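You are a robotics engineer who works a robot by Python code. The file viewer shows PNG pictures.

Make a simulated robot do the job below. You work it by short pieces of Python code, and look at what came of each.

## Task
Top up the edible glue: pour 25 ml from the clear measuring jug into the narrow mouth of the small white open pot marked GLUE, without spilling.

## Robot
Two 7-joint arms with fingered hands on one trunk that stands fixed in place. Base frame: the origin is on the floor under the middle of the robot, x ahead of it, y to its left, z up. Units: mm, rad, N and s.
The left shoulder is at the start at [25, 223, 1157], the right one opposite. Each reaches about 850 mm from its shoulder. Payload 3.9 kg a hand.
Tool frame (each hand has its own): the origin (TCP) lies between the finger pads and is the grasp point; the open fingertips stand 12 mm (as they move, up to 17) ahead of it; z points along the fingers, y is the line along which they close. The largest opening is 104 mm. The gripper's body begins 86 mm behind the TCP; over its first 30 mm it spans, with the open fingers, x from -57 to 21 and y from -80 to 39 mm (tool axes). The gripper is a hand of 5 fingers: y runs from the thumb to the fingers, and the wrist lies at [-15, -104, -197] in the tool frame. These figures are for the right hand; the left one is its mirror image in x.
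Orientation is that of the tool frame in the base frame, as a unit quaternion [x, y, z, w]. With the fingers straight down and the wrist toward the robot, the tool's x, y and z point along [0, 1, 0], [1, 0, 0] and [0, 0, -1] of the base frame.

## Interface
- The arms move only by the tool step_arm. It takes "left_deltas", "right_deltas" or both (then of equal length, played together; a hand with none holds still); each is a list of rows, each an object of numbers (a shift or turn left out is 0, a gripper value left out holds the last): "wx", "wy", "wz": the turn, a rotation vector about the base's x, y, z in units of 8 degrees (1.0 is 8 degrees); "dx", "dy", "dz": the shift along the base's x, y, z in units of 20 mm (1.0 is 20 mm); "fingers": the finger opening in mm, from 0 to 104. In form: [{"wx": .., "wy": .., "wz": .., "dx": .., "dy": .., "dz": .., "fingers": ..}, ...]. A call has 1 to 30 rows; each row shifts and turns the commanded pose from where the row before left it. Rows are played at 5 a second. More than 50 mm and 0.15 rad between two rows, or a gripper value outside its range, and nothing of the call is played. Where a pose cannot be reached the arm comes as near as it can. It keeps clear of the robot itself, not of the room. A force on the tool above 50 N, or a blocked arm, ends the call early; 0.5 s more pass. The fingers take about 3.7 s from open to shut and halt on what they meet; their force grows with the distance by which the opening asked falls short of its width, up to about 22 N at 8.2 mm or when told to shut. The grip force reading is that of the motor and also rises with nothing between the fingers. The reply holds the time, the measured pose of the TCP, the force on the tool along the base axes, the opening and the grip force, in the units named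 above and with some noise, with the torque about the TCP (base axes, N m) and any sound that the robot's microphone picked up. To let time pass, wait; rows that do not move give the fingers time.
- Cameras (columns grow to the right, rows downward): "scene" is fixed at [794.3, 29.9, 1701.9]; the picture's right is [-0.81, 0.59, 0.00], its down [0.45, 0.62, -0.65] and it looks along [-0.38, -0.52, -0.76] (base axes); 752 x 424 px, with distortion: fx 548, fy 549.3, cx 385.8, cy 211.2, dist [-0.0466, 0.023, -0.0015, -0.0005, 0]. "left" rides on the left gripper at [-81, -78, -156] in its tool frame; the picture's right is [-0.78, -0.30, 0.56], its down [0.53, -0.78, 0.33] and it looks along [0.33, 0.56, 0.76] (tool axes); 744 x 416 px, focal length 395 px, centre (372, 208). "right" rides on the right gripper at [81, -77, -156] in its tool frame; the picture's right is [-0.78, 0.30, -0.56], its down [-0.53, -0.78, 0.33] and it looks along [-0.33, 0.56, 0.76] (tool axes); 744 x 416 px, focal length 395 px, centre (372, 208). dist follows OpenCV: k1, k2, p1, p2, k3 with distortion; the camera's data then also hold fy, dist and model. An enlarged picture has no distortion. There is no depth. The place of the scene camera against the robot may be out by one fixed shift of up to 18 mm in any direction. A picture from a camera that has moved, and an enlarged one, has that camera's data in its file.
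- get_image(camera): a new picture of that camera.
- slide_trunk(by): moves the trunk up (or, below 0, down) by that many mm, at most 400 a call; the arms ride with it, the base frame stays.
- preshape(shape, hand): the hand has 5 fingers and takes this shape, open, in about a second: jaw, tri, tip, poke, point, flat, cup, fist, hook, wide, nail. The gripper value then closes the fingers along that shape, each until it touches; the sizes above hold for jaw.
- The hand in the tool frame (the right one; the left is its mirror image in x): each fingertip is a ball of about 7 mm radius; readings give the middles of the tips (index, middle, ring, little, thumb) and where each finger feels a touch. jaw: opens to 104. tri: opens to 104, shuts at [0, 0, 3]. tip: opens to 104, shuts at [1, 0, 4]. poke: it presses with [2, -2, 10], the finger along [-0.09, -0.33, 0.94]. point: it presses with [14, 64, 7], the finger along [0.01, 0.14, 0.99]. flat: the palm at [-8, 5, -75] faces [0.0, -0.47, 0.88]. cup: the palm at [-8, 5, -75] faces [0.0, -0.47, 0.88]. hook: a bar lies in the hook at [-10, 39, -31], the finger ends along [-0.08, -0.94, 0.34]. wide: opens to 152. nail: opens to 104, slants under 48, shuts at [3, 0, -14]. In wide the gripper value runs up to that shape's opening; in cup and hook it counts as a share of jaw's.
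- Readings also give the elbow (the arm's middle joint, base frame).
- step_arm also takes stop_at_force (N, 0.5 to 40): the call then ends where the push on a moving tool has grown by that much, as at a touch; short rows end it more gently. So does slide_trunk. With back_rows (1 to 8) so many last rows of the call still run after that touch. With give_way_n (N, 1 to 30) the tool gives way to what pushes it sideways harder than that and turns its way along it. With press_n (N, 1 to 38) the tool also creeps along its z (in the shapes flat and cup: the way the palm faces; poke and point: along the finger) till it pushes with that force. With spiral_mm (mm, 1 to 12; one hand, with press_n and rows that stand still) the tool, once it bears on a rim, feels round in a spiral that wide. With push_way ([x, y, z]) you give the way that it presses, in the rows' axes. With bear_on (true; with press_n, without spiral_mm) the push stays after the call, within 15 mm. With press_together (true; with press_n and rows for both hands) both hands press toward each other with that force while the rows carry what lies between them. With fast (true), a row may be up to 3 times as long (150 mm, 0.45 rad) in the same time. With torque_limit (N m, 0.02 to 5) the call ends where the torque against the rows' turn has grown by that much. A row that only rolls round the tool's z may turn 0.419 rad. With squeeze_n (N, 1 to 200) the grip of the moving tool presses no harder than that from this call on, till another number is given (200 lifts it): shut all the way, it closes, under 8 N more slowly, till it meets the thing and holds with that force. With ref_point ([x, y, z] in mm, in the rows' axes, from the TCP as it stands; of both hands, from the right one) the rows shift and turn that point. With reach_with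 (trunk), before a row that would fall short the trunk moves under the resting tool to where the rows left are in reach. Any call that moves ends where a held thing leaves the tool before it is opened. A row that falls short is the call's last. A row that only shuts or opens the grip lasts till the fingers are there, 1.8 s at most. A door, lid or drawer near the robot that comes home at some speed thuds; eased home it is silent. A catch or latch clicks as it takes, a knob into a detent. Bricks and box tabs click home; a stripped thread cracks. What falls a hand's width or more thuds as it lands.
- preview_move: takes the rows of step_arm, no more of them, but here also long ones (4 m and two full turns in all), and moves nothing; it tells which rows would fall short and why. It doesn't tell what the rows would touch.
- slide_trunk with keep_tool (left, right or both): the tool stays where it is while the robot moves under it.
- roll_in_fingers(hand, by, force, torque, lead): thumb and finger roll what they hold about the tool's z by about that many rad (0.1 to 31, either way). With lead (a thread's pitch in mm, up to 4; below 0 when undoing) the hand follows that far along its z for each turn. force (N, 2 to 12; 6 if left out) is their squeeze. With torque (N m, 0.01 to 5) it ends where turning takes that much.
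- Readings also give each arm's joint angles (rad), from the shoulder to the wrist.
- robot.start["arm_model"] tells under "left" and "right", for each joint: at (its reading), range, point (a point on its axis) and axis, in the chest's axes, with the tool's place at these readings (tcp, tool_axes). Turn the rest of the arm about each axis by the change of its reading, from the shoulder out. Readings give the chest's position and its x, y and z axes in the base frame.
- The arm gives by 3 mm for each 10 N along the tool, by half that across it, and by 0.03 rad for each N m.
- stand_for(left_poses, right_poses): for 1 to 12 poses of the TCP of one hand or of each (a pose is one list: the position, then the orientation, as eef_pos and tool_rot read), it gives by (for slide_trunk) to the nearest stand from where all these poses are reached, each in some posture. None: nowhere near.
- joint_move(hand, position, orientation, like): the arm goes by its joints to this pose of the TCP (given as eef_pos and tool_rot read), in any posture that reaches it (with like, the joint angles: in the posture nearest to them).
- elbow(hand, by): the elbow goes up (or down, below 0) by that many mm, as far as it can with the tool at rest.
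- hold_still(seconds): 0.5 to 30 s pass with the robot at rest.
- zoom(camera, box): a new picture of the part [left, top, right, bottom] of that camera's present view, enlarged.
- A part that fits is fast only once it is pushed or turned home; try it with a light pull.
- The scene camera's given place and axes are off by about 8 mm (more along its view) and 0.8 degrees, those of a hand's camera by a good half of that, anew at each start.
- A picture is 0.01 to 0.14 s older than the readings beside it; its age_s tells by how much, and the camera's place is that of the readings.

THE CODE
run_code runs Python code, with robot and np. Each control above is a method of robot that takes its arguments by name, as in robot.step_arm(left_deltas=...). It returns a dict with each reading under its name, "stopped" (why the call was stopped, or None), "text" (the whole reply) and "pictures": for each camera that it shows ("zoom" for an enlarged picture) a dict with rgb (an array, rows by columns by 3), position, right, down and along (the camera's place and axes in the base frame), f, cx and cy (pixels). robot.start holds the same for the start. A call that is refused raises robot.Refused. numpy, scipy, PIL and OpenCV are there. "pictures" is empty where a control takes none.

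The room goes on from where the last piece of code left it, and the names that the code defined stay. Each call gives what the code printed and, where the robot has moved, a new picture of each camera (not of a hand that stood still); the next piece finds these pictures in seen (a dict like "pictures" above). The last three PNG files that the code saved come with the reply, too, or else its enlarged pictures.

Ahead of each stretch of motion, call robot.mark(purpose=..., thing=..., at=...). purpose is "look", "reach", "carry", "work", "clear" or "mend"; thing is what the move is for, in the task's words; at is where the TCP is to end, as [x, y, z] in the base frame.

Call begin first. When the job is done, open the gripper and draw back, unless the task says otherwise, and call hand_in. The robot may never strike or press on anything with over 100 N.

Request:
begin()

```text
The code runs in /workdir/runs/start0.
time_s: 0.0
left_eef_pos: [433.7, -51.0, 1193.2]
left_tool_rot: [0.707, 0.707, -0.001, 0.0]
left_wrist_force: [-0.1, 0.0, 0.2]
left_moment: [0.04, -0.01, 0.01]
left_finger_gap: 103.7
left_grip_force: 0.0
left_shape: jaw
left_fingertips: [[-6.1, 58.2, 2.9], [11.1, 59.1, 3.5], [27.8, 60.5, -0.3], [42.7, 56.9, -19.6], [0.1, -59.0, 2.2]]
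left_joint angles: [1.923, 0.112, -1.147, 1.632, 1.227, -1.953, 1.382]
left_elbow: [334.7, 243.4, 1258.9]
right_eef_pos: [395.3, -457.5, 1178.3]
right_tool_rot: [0.707, 0.707, 0.0, 0.0]
right_wrist_force: [-0.4, -0.7, 0.9]
right_moment: [-0.02, -0.02, -0.03]
right_finger_gap: 103.7
right_grip_force: 0.0
right_shape: jaw
right_fingertips: [[5.5, 58.1, 3.8], [-11.1, 59.2, 4.2], [-28.0, 59.1, -0.1], [-42.7, 57.4, -18.8], [0.5, -59.2, 1.4]]
right_joint angles: [0.283, 1.847, 0.255, 1.798, 1.782, -1.351, 0.295]
right_elbow: [22.3, -535.8, 1251.2]
trunk travel left (down, up): [-274.0, 118.0]
chest position: [-14.7, -2.8, 1158.7]
chest axes: [[0.9987, 0.0003, -0.0519], [-0.0002, 1.0, 0.0023], [0.0519, -0.0023, 0.9986]]
at 0 s; pictures: scene, right, left
```

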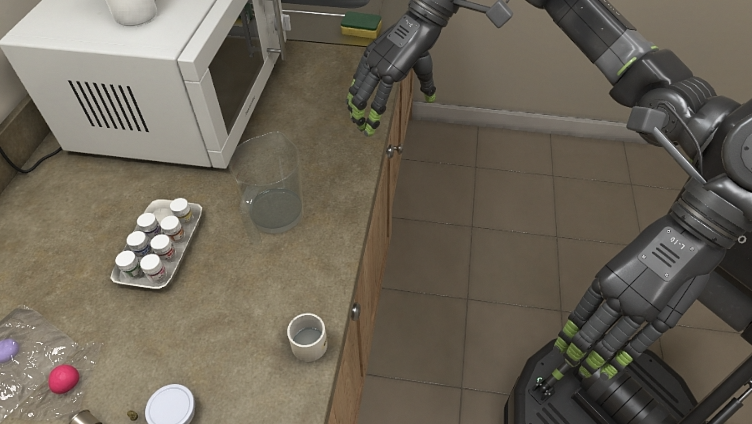

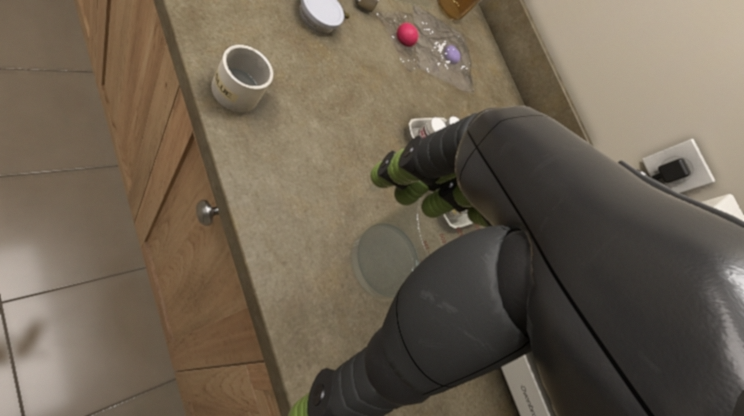

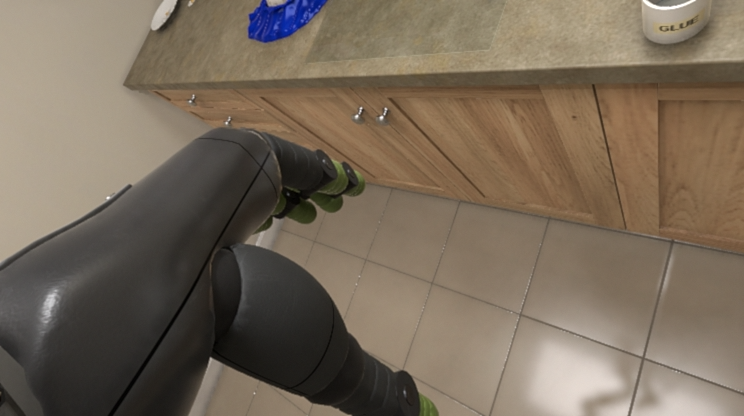

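```python
print(robot.start.keys())
for k,v in robot.start['pictures'].items():
    print(k,{a:(b if a!='rgb' else b.shape) for a,b in v.items()})
print(robot.start['arm_model'])
z1=robot.zoom(camera='scene',box=[205,120,335,245])
z2=robot.zoom(camera='scene',box=[270,300,345,375])
z3=robot.zoom(camera='right',box=[320,170,480,320])
for z in (z1,z2,z3):
    print({a:(b if a!='rgb' else b.shape) for a,b in z['pictures']['zoom'].items()})
```

```text
dict_keys(['stopped', 'text', 'time_s', 'left_eef_pos', 'left_tool_rot', 'left_wrist_force', 'left_moment', 'left_finger_gap', 'left_grip_force', 'left_shape', 'left_fingertips', 'left_joint angles', 'left_elbow', 'right_eef_pos', 'right_tool_rot', 'right_wrist_force', 'right_moment', 'right_finger_gap', 'right_grip_force', 'right_shape', 'right_fingertips', 'right_joint angles', 'right_elbow', 'trunk travel left (down, up)', 'chest position', 'chest axes', 'pictures', 'arm_model'])
scene {'position': array([ 794.3,   29.9, 1701.9]), 'right': array([-0.8094,  0.5873,  0.    ]), 'down': array([ 0.4488,  0.6186, -0.645 ]), 'along': array([-0.3788, -0.522 , -0.7642]), 'f': 548.0, 'cx': 385.8, 'cy': 211.2, 'fy': 549.3, 'dist': array([-0.0466,  0.023 , -0.0015, -0.0005,  0.    ]), 'model': 'radial', 'age_s': 0.065, 'rgb': (424, 752, 3)}
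right {'position': array([ 317.8, -377.3, 1334.2]), 'right': array([ 0.2959, -0.7771,  0.5556]), 'down': array([-0.7772, -0.534 , -0.3329]), 'along': array([ 0.5552, -0.3333, -0.762 ]), 'f': 394.7, 'cx': 372.0, 'cy': 208.0, 'age_s': 0.028, 'rgb': (416, 744, 3)}
left {'position': array([ 356.2, -133.2, 1349.7]), 'right': array([-0.2951, -0.7767, -0.5565]), 'down': array([-0.7785,  0.5331, -0.3313]), 'along': array([ 0.554 ,  0.3354, -0.762 ]), 'f': 394.7, 'cx': 372.0, 'cy': 208.0, 'age_s': 0.034, 'rgb': (416, 744, 3)}
{'left': {'at': [1.92353, 0.11153, -1.14598, 1.63223, 1.22679, -1.95355, 1.38195], 'range': [[-1.15192, 2.96706], [-0.40143, 2.56563], [-2.56563, 2.56563], [0.03491, 2.51327], [-2.86234, 2.86234], [-2.00713, 2.00713], [-3.00197, 3.00197]], 'point': [[39.4, 156.2, 0.2], [39.4, 225.7, 0.1], [131.0, 236.7, 33.8], [343.9, 244.3, 121.1], [352.3, 157.4, 167.4], [330.8, -29.7, 250.1], [366.1, -29.8, 207.9]], 'axis': [[-0.0001, -1.0, 0.0023], [-0.346, 0.0022, 0.9382], [-0.9324, -0.1119, -0.3436], [0.3582, -0.4116, -0.838], [0.1048, 0.9096, -0.402], [-0.7526, -0.1917, -0.6299], [-0.6421, 0.0022, 0.7666]], 'slides': [False, False, False, False, False, False, False], 'tcp': [445.3, -45.3, 58.5], 'tool_axes': [[-0.0017, 1.0, -0.0042], [0.9987, 0.0019, 0.0515], [0.0515, -0.0041, -0.9987]]}, 'right': {'at': [0.28292, 1.84656, 0.25482, 1.79769, 1.78128, -1.35019, 0.29444], 'range': [[-1.15192, 2.96706], [-0.40143, 2.56563], [-2.56563, 2.56563], [0.03491, 2.51327], [-2.86234, 2.86234], [-2.00713, 2.00713], [-3.00197, 3.00197]], 'point': [[39.4, -150.9, 0.9], [39.4, -220.4, 1.1], [31.9, -314.9, 27.0], [31.6, -534.0, 97.6], [116.8, -524.9, 146.7], [292.9, -466.5, 235.3], [328.3, -466.7, 193.2]], 'axis': [[-0.0001, -1.0, 0.0023], [-0.9601, -0.0005, -0.2797], [-0.0763, -0.9616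, 0.2637], [-0.5024, 0.2655, 0.8228], [0.8563, 0.2842, 0.4312], [0.2217, -0.9564, 0.1901], [0.6425, -0.0033, -0.7663]], 'slides': [False, False, False, False, False, False, False], 'tcp': [407.5, -452.3, 43.7], 'tool_axes': [[0.0007, 1.0, -0.0038], [0.9987, -0.0005, 0.0519], [0.0519, -0.0038, -0.9986]]}}
{'position': array([ 794.3,   29.9, 1701.9]), 'right': array([-0.8094,  0.5873,  0.    ]), 'down': array([ 0.4488,  0.6186, -0.645 ]), 'along': array([-0.3788, -0.522 , -0.7642]), 'f': 1839.7, 'cx': 766.2, 'cy': 306.5, 'age_s': 0.065, 'rgb': (421, 752, 3)}
{'position': array([ 794.3,   29.9, 1701.9]), 'right': array([-0.8094,  0.5873,  0.    ]), 'down': array([ 0.4488,  0.6186, -0.645 ]), 'along': array([-0.3788, -0.522 , -0.7642]), 'f': 3040.3, 'cx': 812.6, 'cy': -492.8, 'age_s': 0.065, 'rgb': (421, 752, 3)}
{'position': array([ 317.8, -377.3, 1334.2]), 'right': array([ 0.2959, -0.7771,  0.5556]), 'down': array([-0.7772, -0.534 , -0.3329]), 'along': array([ 0.5552, -0.3333, -0.762 ]), 'f': 1094.6, 'cx': 294.3, 'cy': 105.4, 'age_s': 0.028, 'rgb': (416, 744, 3)}
at 0 s; pictures: 002_zoom.png, 003_zoom.png, 004_zoom.png
```

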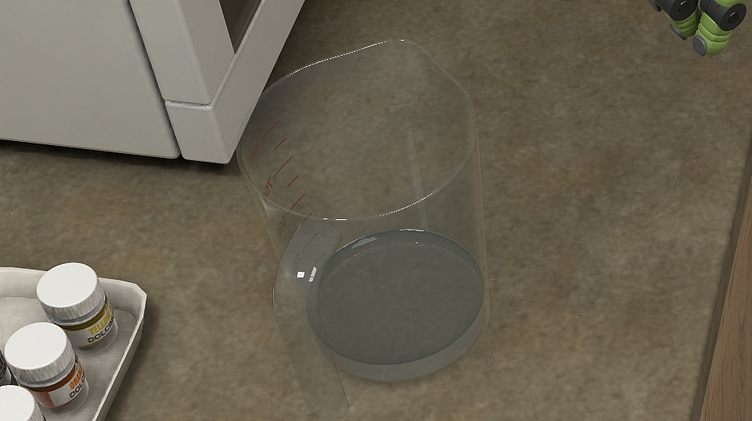

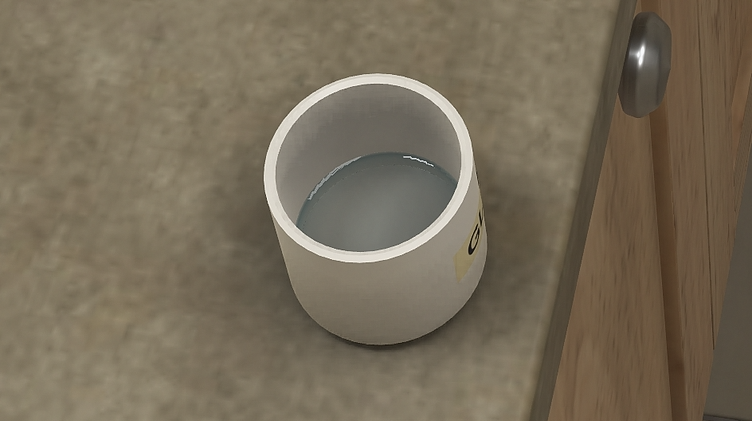

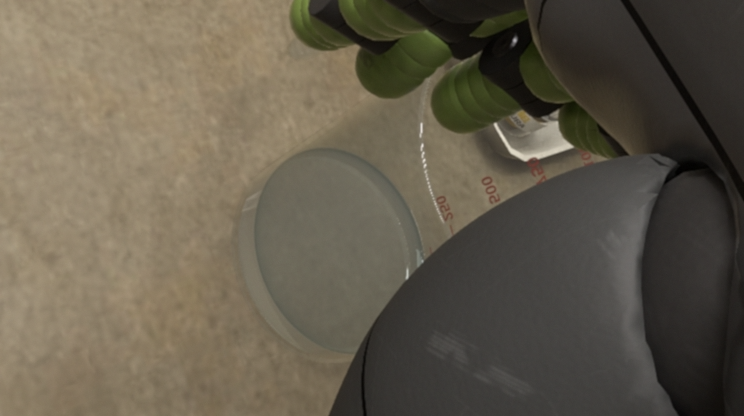

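```python
from PIL import Image
import cv2
from scipy.spatial.transform import Rotation as Rot
def ray(p,u,v):
    f=p['f'];fy=p.get('fy',f)
    if 'dist' in p and p['dist'] is not None:
        K=np.array([[f,0,p['cx']],[0,fy,p['cy']],[0,0,1.]])
        x,y=cv2.undistortPoints(np.array([[[u,v]]],float),K,np.array(p['dist']))[0,0]
    else:
        x=(u-p['cx'])/f;y=(v-p['cy'])/fy
    d=np.array(p['along'])+x*np.array(p['right'])+y*np.array(p['down'])
    return np.array(p['position'],float),d/np.linalg.norm(d)
def proj(p,P):
    P=np.atleast_2d(P)-p['position']
    z=P@p['along'];x=P@p['right']/z;y=P@p['down']/z
    f=p['f'];fy=p.get('fy',f)
    if 'dist' in p and p['dist'] is not None:
        k1,k2,p1,p2,k3=p['dist'];r2=x*x+y*y;c=1+k1*r2+k2*r2*r2+k3*r2**3
        x,y=x*c+2*p1*x*y+p2*(r2+2*x*x),y*c+p1*(r2+2*y*y)+2*p2*x*y
    return np.stack([p['cx']+f*x,p['cy']+fy*y],-1)
def atz(p,u,v,z):
    o,d=ray(p,u,v);return o+d*(z-o[2])/d[2]
def tri(rays):
    A=np.zeros((3,3));b=np.zeros(3)
    for o,d in rays:
        M=np.eye(3)-np.outer(d,d);A+=M;b+=M@o
    P=np.linalg.solve(A,b)
    return P,[np.linalg.norm(np.cross(P-o,d)) for o,d in rays]
def Z(cam,box): return robot.zoom(camera=cam,box=box)['pictures']['zoom']
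def save(p,name,s=2,enh=False):
    im=p['rgb'] if isinstance(p,dict) else p
    im=im.astype(np.float32)
    if enh:
        lo,hi=np.percentile(im,[2,98]) if enh is True else enh
        im=(im-lo)/(hi-lo)*255
    im=np.clip(im,0,255).astype(np.uint8)
    im=cv2.resize(im,None,fx=s,fy=s,interpolation=cv2.INTER_CUBIC)
    Image.fromarray(im).save(name)
sJ=Z('scene',[180,120,360,260]); sP=z2['pictures']['zoom']
rP=Z('right',[195,35,290,120]); lP=Z('left',[620,0,744,70]); rJ=z3['pictures']['zoom']
save(sJ,'a.png',2,(50,160));save(rP,'b.png',1);save(lP,'c.png',1)
```

```text
at 0 s; pictures: a.png, b.png, c.png
```

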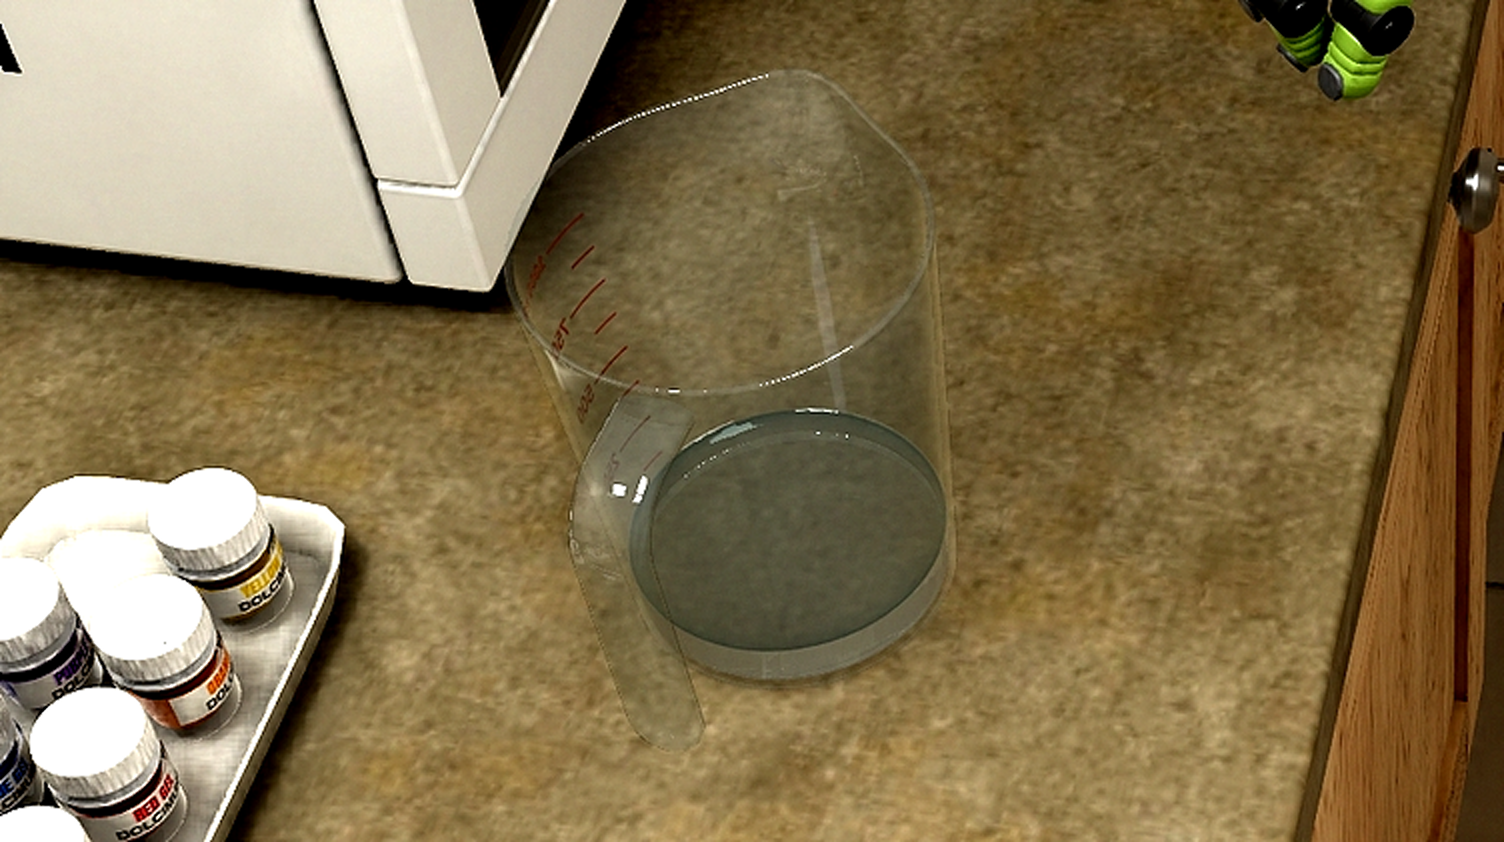

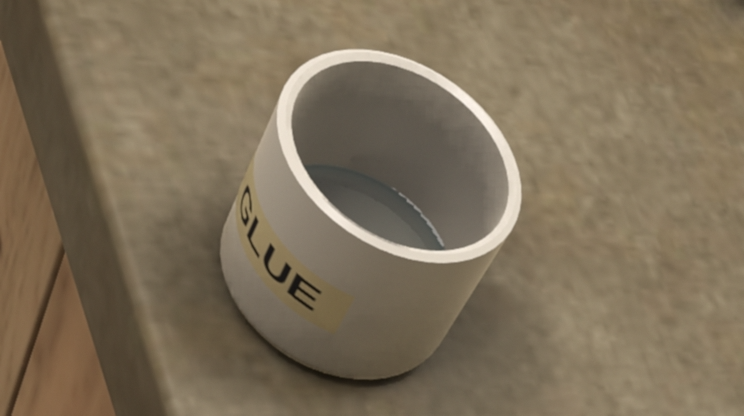

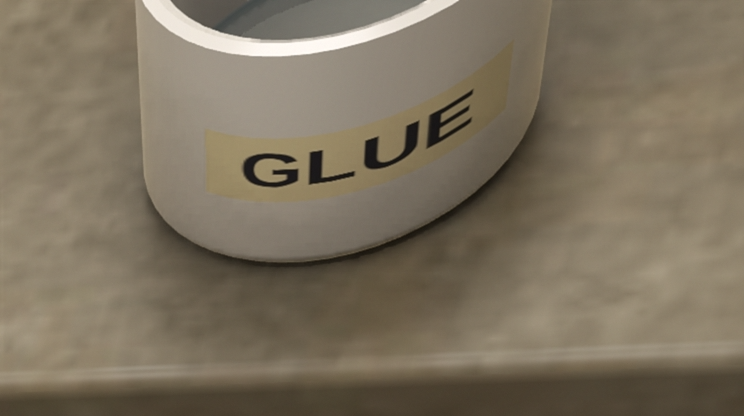

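```python
from scipy.optimize import least_squares
def rim_pts(p,thr):
    g=p['rgb'].astype(float).mean(2)
    m=(g>thr).astype(np.uint8)
    cs,h=cv2.findContours(m,cv2.RETR_CCOMP,cv2.CHAIN_APPROX_NONE)
    cs=sorted(cs,key=lambda c:-len(c))[:3]
    return [c[:,0,:].astype(float) for c in cs]
a=rim_pts(sP,195);b=rim_pts(rP,185);c=rim_pts(lP,210)
for x in a[:2]+b[:2]: print(len(x),cv2.fitEllipse(x.astype(np.float32)))
P,e=tri([ray(sP,369,168),ray(rP,399,156)]);print(P,e)
P,e=tri([ray(sJ,788/2,530/2),ray(rJ,340,250)]);print(P,e)
def fitc(p,pts,z):
    Q=np.array([atz(p,u,v,z) for u,v in pts])[:,:2]
    r=least_squares(lambda c:np.linalg.norm(Q-c[:2],axis=1)-c[2],[*Q.mean(0),30])
    return r.x,np.std(r.fun)
for z in (900,920,940,950,960,970,980):
    print(z,fitc(sP,a[0],z),fitc(rP,b[0],z),fitc(sP,a[1],z)[0],fitc(rP,b[1],z)[0],fitc(lP,[(143,5),(170,32),(210,50),(270,56),(340,47),(400,28),(450,2)],z))
```

```text
560 ((367.8819580078125, 167.72039794921875), (184.09716796875, 210.93055725097656), 69.2032241821289)
505 ((367.9385070800781, 167.3539276123047), (166.42758178710938, 190.46697998046875), 69.0448989868164)
636 ((398.49029541015625, 155.51461791992188), (180.6796875, 267.72882080078125), 124.3373031616211)
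572 ((399.2532043457031, 155.73048400878906), (163.57843017578125, 239.86868286132812), 124.64873504638672)
[ 657.14230019 -341.22391226  969.90622293] [np.float64(12.091769379102464), np.float64(12.091769379102445)]
[ 569.49941414 -618.78121197  920.29453802] [np.float64(9.832728827339816), np.float64(9.832728827339682)]
900 (array([ 649.46012365, -390.52066836,   30.23300118]), np.float64(0.10642288171215282)) (array([ 712.11954508, -323.77704193,   33.47703525]), np.float64(0.10088795227572292)) [ 649.45772737 -390.51442128   27.31795193] [ 712.00788077 -323.81807827   30.16488982] (array([ 700.19306674, -385.93831949,   32.48918364]), np.float64(0.05950540881890908))
920 (array([ 653.07254107, -380.03505498,   29.47896699]), np.float64(0.10376861355622052)) (array([ 693.95650754, -326.24240159,   31.93502534]), np.float64(0.09624087939337865)) [ 653.07020456 -380.02896371   26.63662129] [ 693.84998668 -326.28154772   28.77544303] (array([ 684.89428681, -374.69801175,   31.04425664]), np.float64(0.05685895968307571))
940 (array([ 656.68495848, -369.5494416 ,   28.72493279]), np.float64(0.10111434540028941)) (array([ 675.79347   , -328.70776124,   30.39301542]), np.float64(0.09159380651103417)) [ 656.68268174 -369.54350614   25.95529065] [ 675.69209259 -328.74501717   27.38599624] (array([ 669.59550688, -363.45770401,   29.59932964]), np.float64(0.054212510547269624))
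950 (array([ 658.49116719, -364.30663491,   28.34791569]), np.float64(0.09978721132232271)) (array([ 666.71195122, -329.94044106,   29.62201047]), np.float64(0.089270270069862)) [ 658.48892033 -364.30077735   25.61462533] [ 666.61314554 -329.97675189   26.69127284] (array([ 661.94611692, -357.83755014,   28.87686613]), np.float64(0.0528892859793706))
960 (array([ 660.2973759 , -359.06382822,   27.97089859]), np.float64(0.09846007724435465)) (array([ 657.63043245, -331.17312089,   28.85100551]), np.float64(0.08694673362868857)) [ 660.29515892 -359.05804857   25.27396002] [ 657.53419849 -331.20848662   25.99654945] (array([ 654.29672695, -352.21739627,   28.15440263]), np.float64(0.05156606141147392))
970 (array([ 662.10358461, -353.82102154,   27.59388149]), np.float64(0.09713294316638561)) (array([ 648.54891368, -332.40580072,   28.08000055]), np.float64(0.08462319718751689)) [ 662.10139751 -353.81531978   24.9332947 ] [ 648.45525145 -332.44022134   25.30182605] (array([ 646.64733698, -346.59724241,   27.43193913]), np.float64(0.050242836843544705))
980 (array([ 663.90979332, -348.57821485,   27.21686439]), np.float64(0.09580580908842225)) (array([ 639.46739491, -333.63848054,   27.30899559]), np.float64(0.0822996607463426)) [ 663.9076361  -348.572591     24.59262938] [ 639.3763044  -333.67195607   24.60710266] (array([ 638.99794702, -340.97708854,   26.70947563]), np.float64(0.048919612275634676))
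at 0 s; pictures: none, as the robot has not moved
```

```python
S0=robot.start
def pose(r,h='right'): return np.array(r[h+'_eef_pos'],float),Rot.from_quat(r[h+'_tool_rot']).as_matrix()
def tips(r,h):
    p,R=pose(r,h);return p+np.array(r[h+'_fingertips'])@R.T
def overlay(p,pts,name,s=2,rad=None,enh=None,lines=()):
    im=p['rgb'].astype(np.float32)
    if enh: im=(im-enh[0])/(enh[1]-enh[0])*255
    im=cv2.resize(np.clip(im,0,255).astype(np.uint8),None,fx=s,fy=s,interpolation=cv2.INTER_CUBIC)
    for P in pts:
        uv=(proj(p,P)[0])*s
        r=3 if rad is None else int(rad*p['f']/((P-p['position'])@p['along'])*s)
        cv2.circle(im,(int(uv[0]),int(uv[1])),abs(r),(255,0,0),1)
    for L in lines:
        uv=(proj(p,L))*s
        for q in uv:
            if abs(q).max()<1e4: cv2.circle(im,(int(q[0]),int(q[1])),1,(0,255,255),-1)
    Image.fromarray(im).save(name)
sR=Z('scene',[330,65,455,140]); sL=Z('scene',[515,315,655,405])
overlay(sR,tips(S0,'right'),'a.png',rad=7);overlay(sL,tips(S0,'left'),'b.png',rad=7)
overlay(S0['pictures']['right'],tips(S0,'right'),'c.png',rad=7)
print(proj(sR,tips(S0,'right'))*2,proj(sL,tips(S0,'left'))*2)
```

```text
[[ 620.71860265  768.03026269]
 [ 539.02189077  703.78145678]
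 [ 464.36633354  608.34341661]
 [ 406.60533386  430.97787795]
 [1303.93449498  391.83295171]] [[ 668.53703515  322.61340111]
 [ 783.05615121  448.32597025]
 [ 907.12781476  560.31361335]
 [1103.80273152  575.9904978 ]
 [1377.23838378 -179.00060505]]
at 0 s; pictures: a.png, b.png, c.png
```

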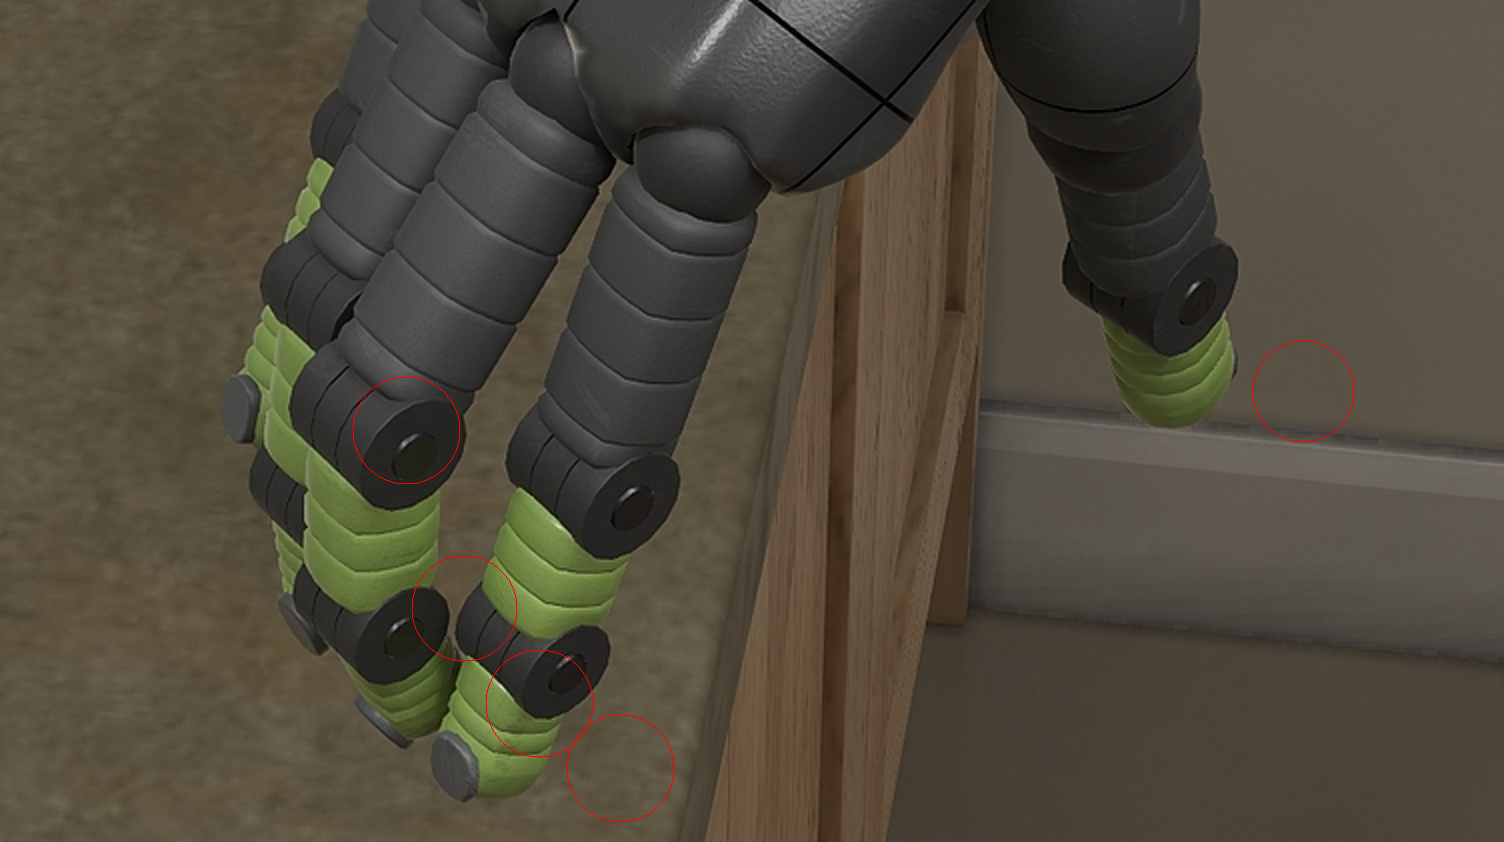

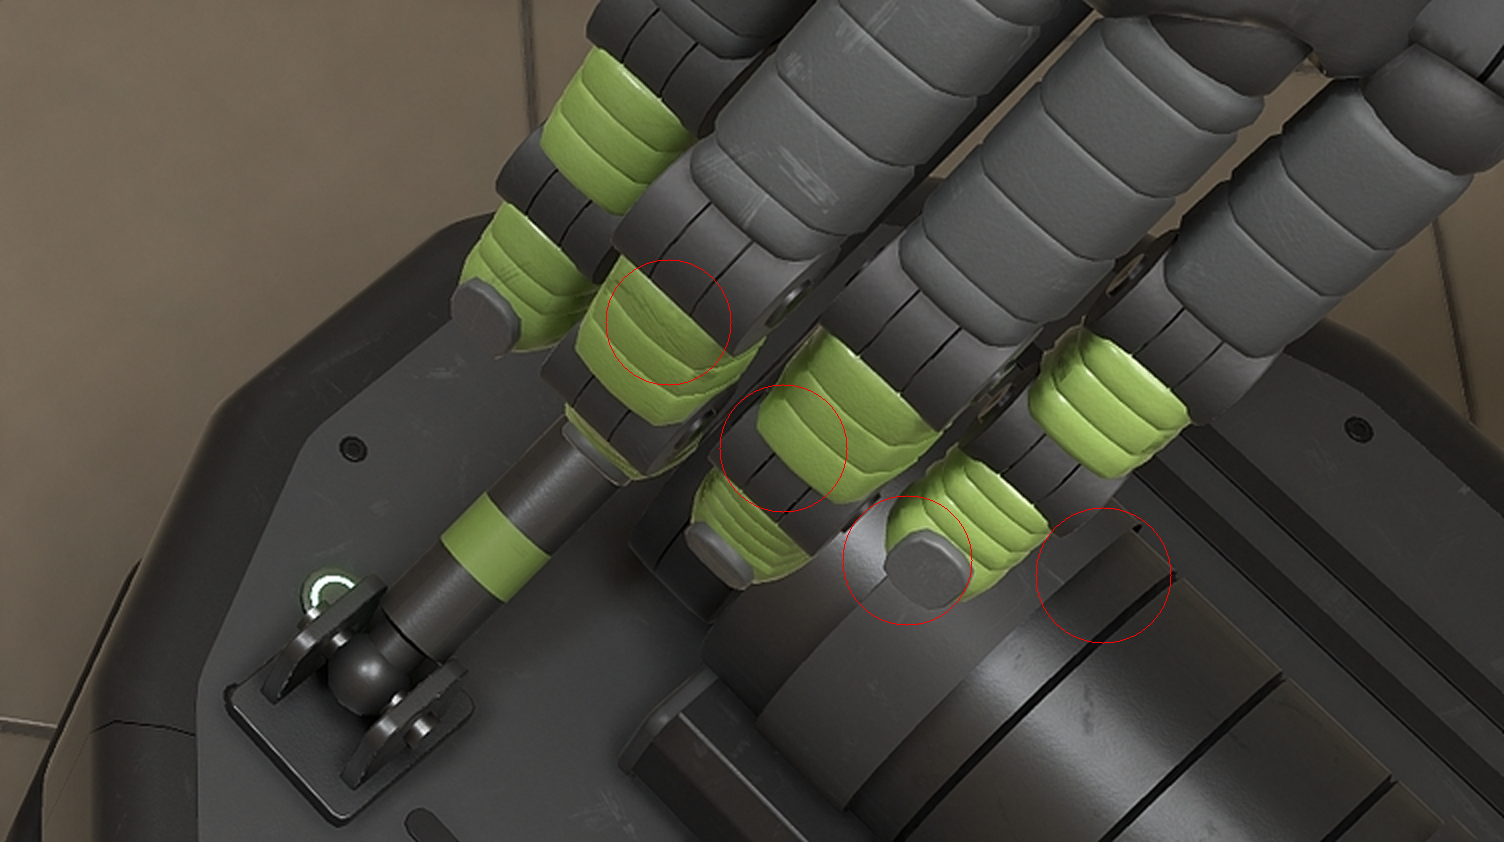

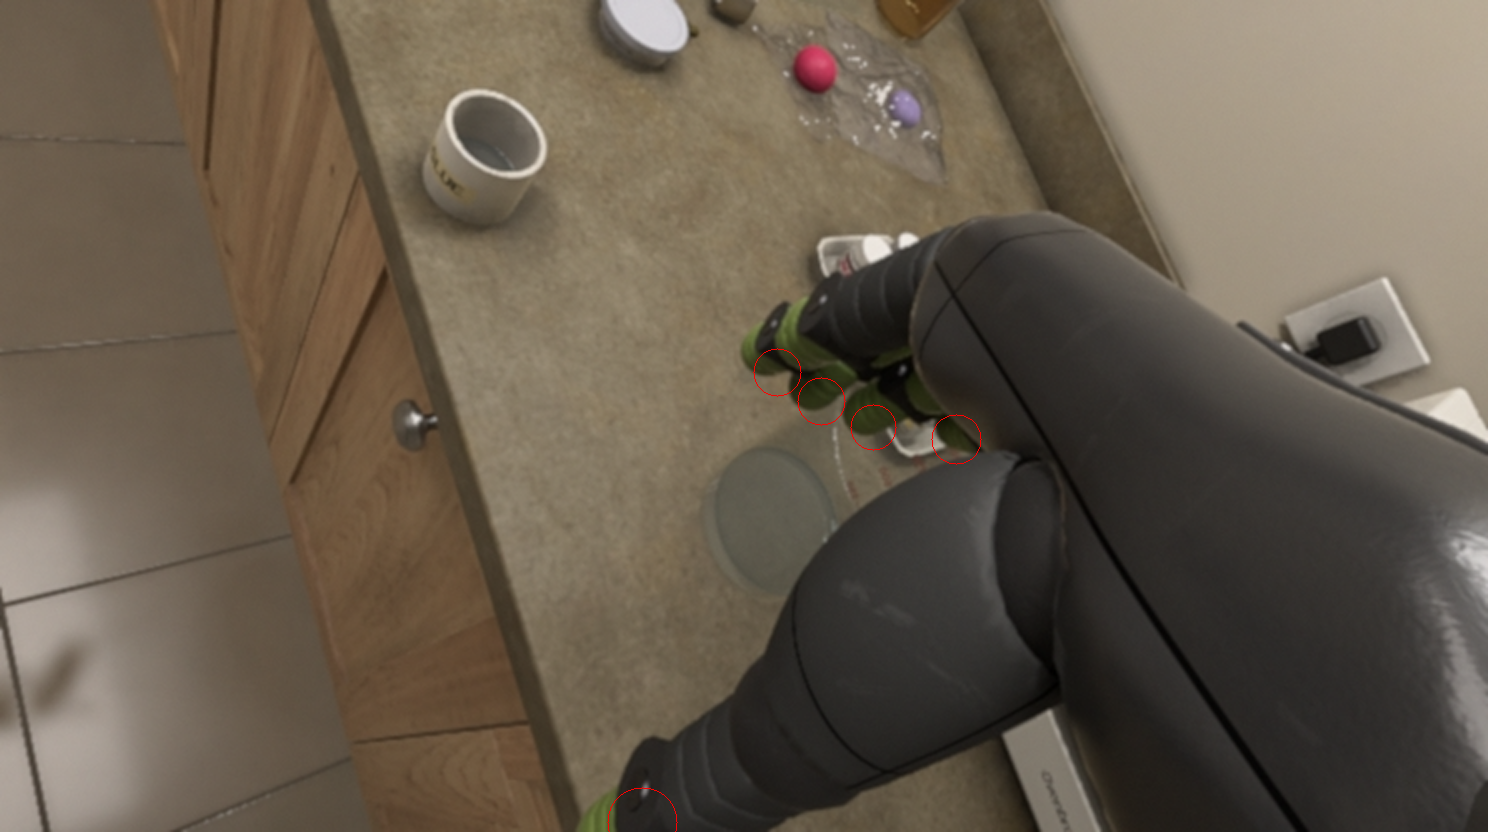

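```python
rT=Z('right',[355,140,505,240]); rT2=Z('right',[260,345,385,416]); lT=Z('left',[245,145,385,235]); lT2=Z('left',[350,350,470,416])
overlay(rT,tips(S0,'right'),'t1.png',rad=7,s=1);overlay(rT2,tips(S0,'right'),'t2.png',rad=7,s=1)
overlay(lT,tips(S0,'left'),'t3.png',rad=7,s=1);overlay(lT2,tips(S0,'left'),'t4.png',rad=7,s=1)
def mosaic(fs,name):
    ims=[np.array(Image.open(f)) if isinstance(f,str) else f['rgb'] for f in fs]
    M=np.zeros((430*((len(ims)+1)//2),1520,3),np.uint8)
    for i,im in enumerate(ims):
        y=(i//2)*430;x=(i%2)*760;M[y:y+im.shape[0],x:x+im.shape[1]]=im
    Image.fromarray(M).save(name)
mosaic(['t1.png','t2.png','t3.png','t4.png'],'a.png')
rB=Z('right',[285,0,485,110]); sB=Z('scene',[0,305,210,424])
save(rB,'b.png',2);save(sB,'c.png',2)
```

```text
at 0 s; pictures: a.png, b.png, c.png
```

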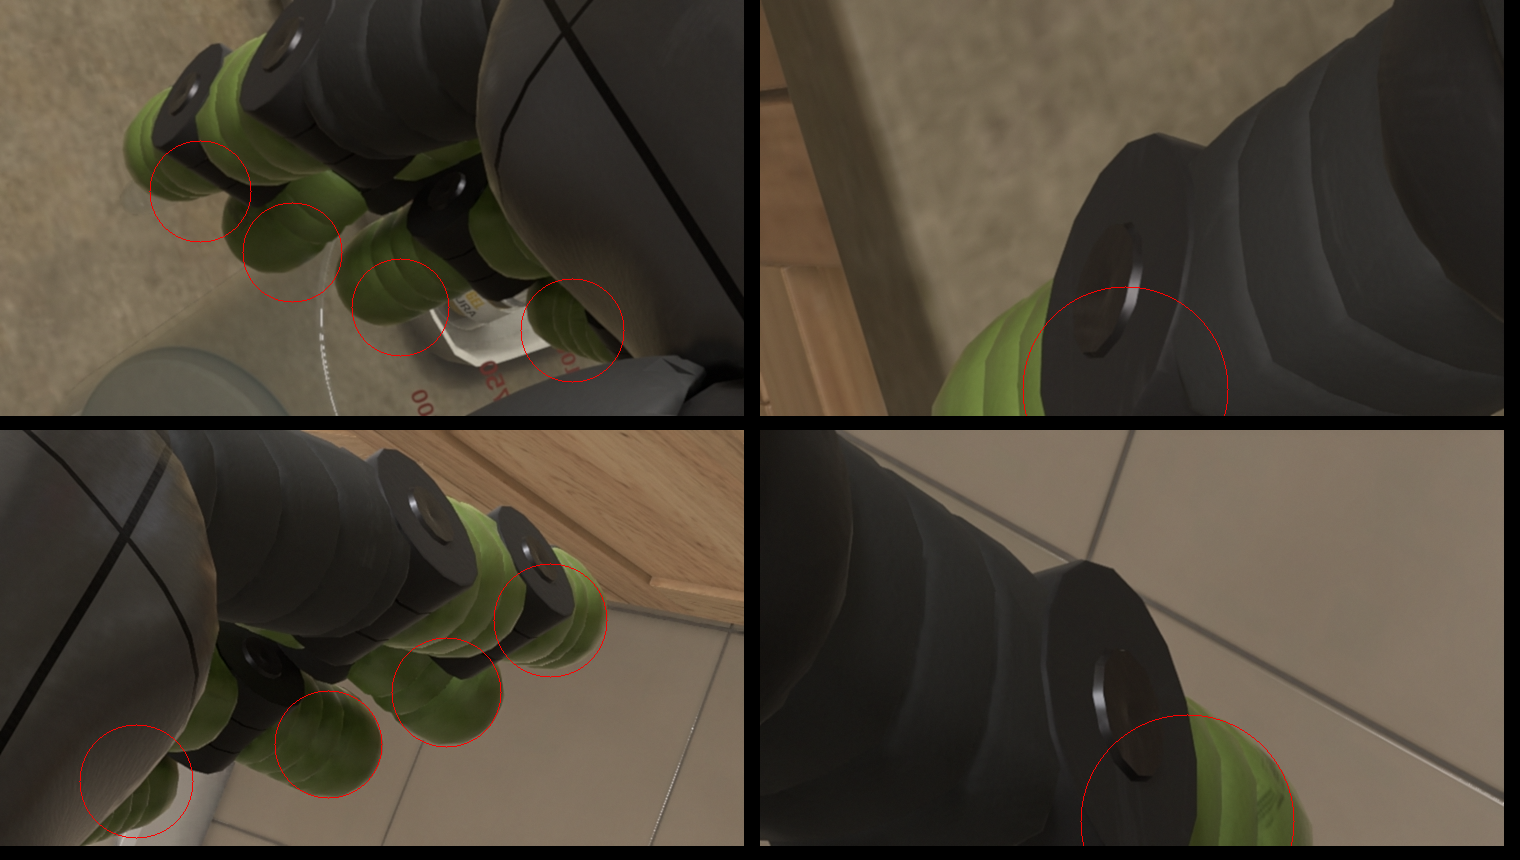

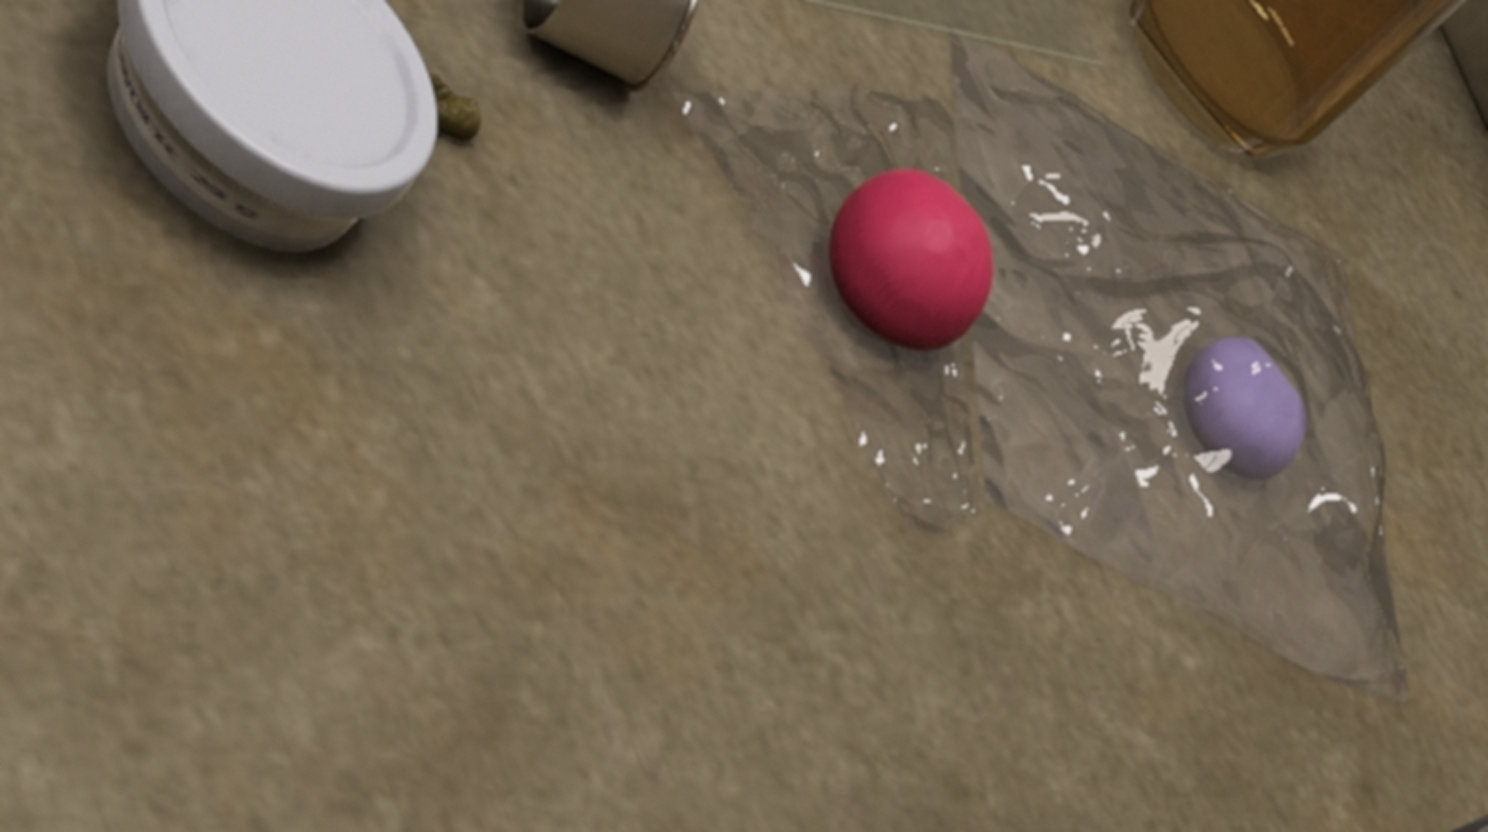

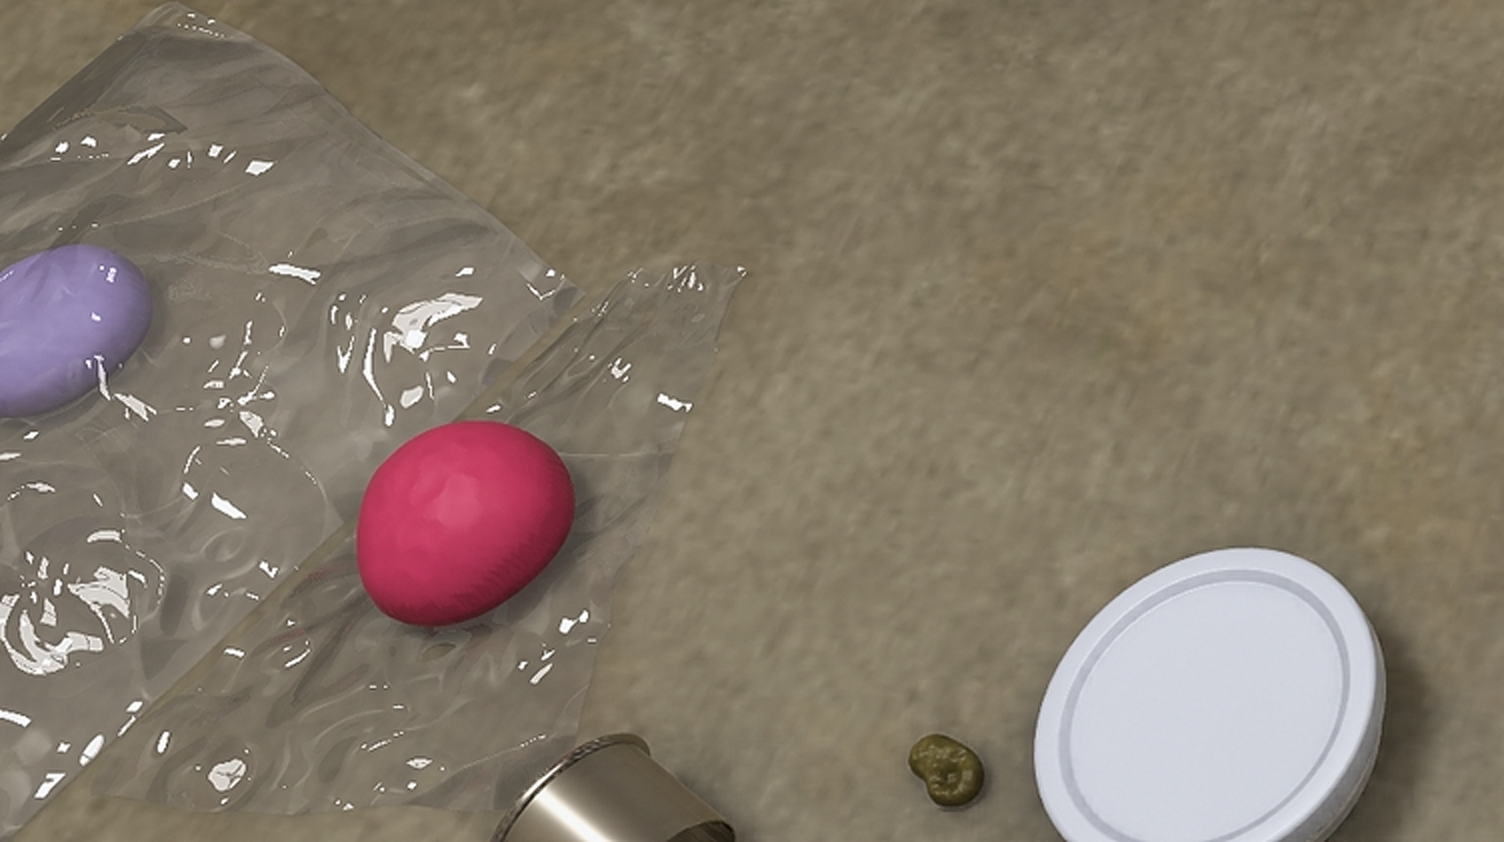

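```python
def corr(p,d):
    q=dict(p);A=np.stack([p['right'],p['down'],p['along']],1)
    U,_,Vt=np.linalg.svd(A);A=U@Vt
    q['position']=p['position']+A@d[:3]
    B=A@Rot.from_rotvec(d[3:]).as_matrix()
    q['right'],q['down'],q['along']=B.T
    return q
def rres(p,uv,P):
    o,d=ray(p,*uv);v=P-o;v=v-d*(v@d);return np.array([v@p['right'],v@p['down']])
def circ_res(p,pts,c,r):
    Q=np.array([atz(p,u,v,c[2]) for u,v in pts])[:,:2]
    return np.linalg.norm(Q-c[:2],axis=1)-r
TR=tips(S0,'right');TL=tips(S0,'left')
s0=S0['pictures']['scene'];r0=S0['pictures']['right'];l0=S0['pictures']['left']
known=[('r',rT,(174,150),TR[0]),('r',rT,(272,223),TR[1]),('r',rT,(385,277),TR[2]),
('l',lT,(550,188),TL[0]),('l',lT,(448,261),TL[1]),('l',lT,(328,312),TL[2]),
('s',sR,(245,374),TR[0]),('s',sR,(204,343.5),TR[1]),('s',sR,(587.5,189),TR[4]),
('s',sL,(262.5,146.5),TL[0]),('s',sL,(378.5,261),TL[2]),('s',sL,(476.5,269),TL[3])]
common=[([('r',rB,(455.5,129.5)),('s',sB,(233,261.5))],.7),([('r',rB,(701.5,348.5)),('s',sB,(86,1))],1.5),([('r',rB,(141.5,26)),('s',sB,(604,356))],1.5),([('r',r0,(205,212)),('s',sP,(645,65))],2)]
potobs=[('s',sP,a[0][::28]+.5),('r',rP,b[0][::32]+.5),('l',lP,np.array([(143,5),(170,34),(210,50),(270,56),(340,47),(400,28),(450,4)]))]
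liqS=np.array([(631,540),(650,487),(700,437),(760,413),(810,409),(870,422),(925,463),(946,520),(925,577),(870,626),(780,650),(700,637),(650,598)])/2
liqR=np.array([(255,226),(263,187),(285,159),(322,148),(365,162),(400,195),(420,237),(262,271),(285,314),(315,341),(352,353)])
def bres(x):
    D={'s':x[0:6],'r':x[6:12],'l':x[12:18]};out=[]
    out+=list(x[0:3]/11)+list(x[3:6]/0.009)+list(x[6:9]/3)+list(x[9:12]/.005)+list(x[12:15]/3)+list(x[15:18]/.005)
    for c,p,uv,P in known: out+=list(rres(corr(p,D[c]),uv,P)/0.9)
    for obs,sg in common:
        ps=[(corr(p,D[c]),uv) for c,p,uv in obs];P,_=tri([ray(p,*uv) for p,uv in ps])
        for p,uv in ps: out+=list(rres(p,uv,P)/sg)
    for c,p,pts in potobs: out+=list(circ_res(corr(p,D[c]),pts,x[18:21],x[21])/0.7)
    out+=list(circ_res(corr(sJ,D['s']),liqS,x[22:25],x[25])/1)+list(circ_res(corr(rJ,D['r']),liqR,x[22:25],x[25])/1)
    return np.array(out)
x0=np.r_[np.zeros(18),640,-340,975,27,560,-615,930,48]
B=least_squares(bres,x0,x_scale=np.r_[[1,1,1,.002,.002,.002]*3,np.ones(8)])
np.set_printoptions(precision=3,suppress=True,linewidth=160)
print(B.x,B.cost);print(np.sqrt(np.diag(np.linalg.inv(B.jac.T@B.jac))));print(B.fun[:58])
DS,DR,DL=B.x[:6],B.x[6:12],B.x[12:18]
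```

```text
[   9.609   -0.583   -2.886   -0.004    0.009    0.003    3.244    3.211   10.593   -0.004    0.004    0.001    0.389   -0.386    3.858   -0.003   -0.004
    0.     649.885 -343.645  965.734   27.751  559.089 -610.005  930.254   48.421] 18.351530026447946
[3.065 2.943 1.901 0.004 0.004 0.003 0.926 1.021 1.334 0.004 0.003 0.003 1.154 1.089 1.901 0.004 0.004 0.003 1.042 1.034 1.417 0.13  1.044 1.894 2.161 0.289]
[ 0.874 -0.053 -0.262 -0.443  1.     0.374  1.081  1.07   3.531 -0.812  0.801  0.245  0.13  -0.129  1.286 -0.634 -0.843  0.044 -0.253  0.741 -0.457 -0.426
 -0.305  0.117  0.395 -0.207  0.023 -0.169 -0.038  0.072 -0.317  0.452 -0.162  0.03  -0.526 -0.549  0.13  -0.261  0.105  0.272 -0.497  0.14  -1.192 -0.056
 -0.756 -0.912  0.101  0.008  0.052  0.088  0.212 -0.001  0.164  0.136  0.071 -0.005  0.071  0.032]
at 0 s; pictures: none, as the robot has not moved
```

```python
cS=lambda p:corr(p,DS); cR=lambda p:corr(p,DR); cL=lambda p:corr(p,DL)
POT=B.x[18:21].copy()
def circle(c,r,n=90,R=np.eye(3)):
    t=np.linspace(0,2*np.pi,n,endpoint=False);return np.array(c)+np.stack([r*np.cos(t),r*np.sin(t),0*t],1)@R.T
for z in (908,910,912,914,916,918,920):
    c=[*POT[:2],z]
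    print(z,circ_res(cS(sP),[(300,305),(335,335),(380,345),(430,332),(470,297)],c,0),circ_res(cR(rP),[(225,282),(260,335),(310,368),(365,379),(415,365)],c,0),circ_res(cL(lP),[(150,197),(200,245),(290,262),(400,240),(500,170)],c,0))
rimS=np.array([(507,275),(520,318),(555,356),(610,381),(670,391),(760,385),(850,348),(905,299),(932,240),(928,195),(517,222),(548,172)])/2
for z in (1030,1040,1050,1060,1070): print(z,fitc(cS(sJ),rimS,z),atz(cS(sJ),805/2,70/2,z),atz(cS(sJ),660/2,402/2,z-12))
for z in (910,914,918): print(z,fitc(cS(sJ),np.array([(690,665),(770,682),(860,666),(925,622),(950,575)])/2,z))
zc=914
E1=atz(cS(s0),399,85,zc);E2=atz(cS(s0),326,420,zc);print('edge',E1,E2,np.degrees(np.arctan2(*(E2-E1)[1::-1])))
print('edge r',atz(cR(r0),164,0,zc),atz(cR(r0),289,400,zc))
print('mw',atz(cS(s0),226,168,zc+10),atz(cS(s0),277,62,zc+10),atz(cS(s0),63,151,zc+10))
print('tray',atz(cS(s0),201,207,zc+15),atz(cS(s0),163,289,zc+15))
sJ1=Z('scene',[220,125,320,196]);sJ2=Z('scene',[220,175,320,246])
save(sJ1,'a.png',2,(50,160));save(sJ2,'b.png',2,(50,160))
```

```text
908 [27.409 25.458 24.418 24.13  25.144] [25.528 23.927 23.658 24.251 26.093] [26.792 23.957 22.9   24.051 26.002]
910 [27.548 26.072 25.321 25.051 25.749] [26.252 25.269 25.103 25.33  26.398] [26.854 24.911 24.396 25.437 26.618]
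912 [27.723 26.706 26.228 25.975 26.375] [27.042 26.625 26.549 26.449 26.789] [27.014 25.925 25.897 26.84  27.312]
914 [27.932 27.361 27.138 26.901 27.022] [27.893 27.993 27.998 27.604 27.263] [27.272 26.993 27.402 28.257 28.08 ]
916 [28.177 28.035 28.052 27.83  27.689] [28.798 29.37  29.449 28.79  27.816] [27.624 28.109 28.911 29.687 28.916]
918 [28.454 28.725 28.968 28.76  28.373] [29.754 30.757 30.901 30.003 28.443] [28.068 29.267 30.423 31.128 29.814]
920 [28.764 29.432 29.887 29.692 29.074] [30.755 32.151 32.354 31.24  29.139] [28.598 30.463 31.937 32.578 30.768]
1030 (array([ 550.58 , -635.049,   61.233]), np.float64(0.3202420343129846)) [ 495.101 -684.314 1030.   ] [ 591.705 -598.703 1018.   ]
1040 (array([ 554.09 , -625.09 ,   60.325]), np.float64(0.3154940614218509)) [ 499.434 -673.624 1040.   ] [ 594.555 -589.447 1028.   ]
1050 (array([ 557.601, -615.131,   59.418]), np.float64(0.31074608853077085)) [ 503.767 -662.934 1050.   ] [ 597.405 -580.191 1038.   ]
1060 (array([ 561.111, -605.172,   58.51 ]), np.float64(0.3059981156396304)) [ 508.1   -652.245 1060.   ] [ 600.255 -570.936 1048.   ]
1070 (array([ 564.622, -595.212,   57.602]), np.float64(0.3012501427485058)) [ 512.433 -641.555 1070.   ] [ 603.105 -561.68  1058.   ]
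910 (array([ 557.636, -614.96 ,   50.645]), np.float64(0.41360277900371767))
914 (array([ 558.793, -611.679,   50.39 ]), np.float64(0.41152040085921243))
918 (array([ 559.95 , -608.398,   50.135]), np.float64(0.4094380227146893))
edge [ 138.681 -783.494  914.   ] [ 692.066 -230.364  914.   ] 44.98682990583718
edge r [ 701.691 -220.724  914.   ] [ 366.793 -557.46   914.   ]
mw [ 586.602 -764.692  924.   ] [  329.913 -1018.261   924.   ] [  838.393 -1010.08    924.   ]
tray [ 670.405 -694.676  929.   ] [ 796.518 -566.307  929.   ]
at 0 s; pictures: a.png, b.png
```

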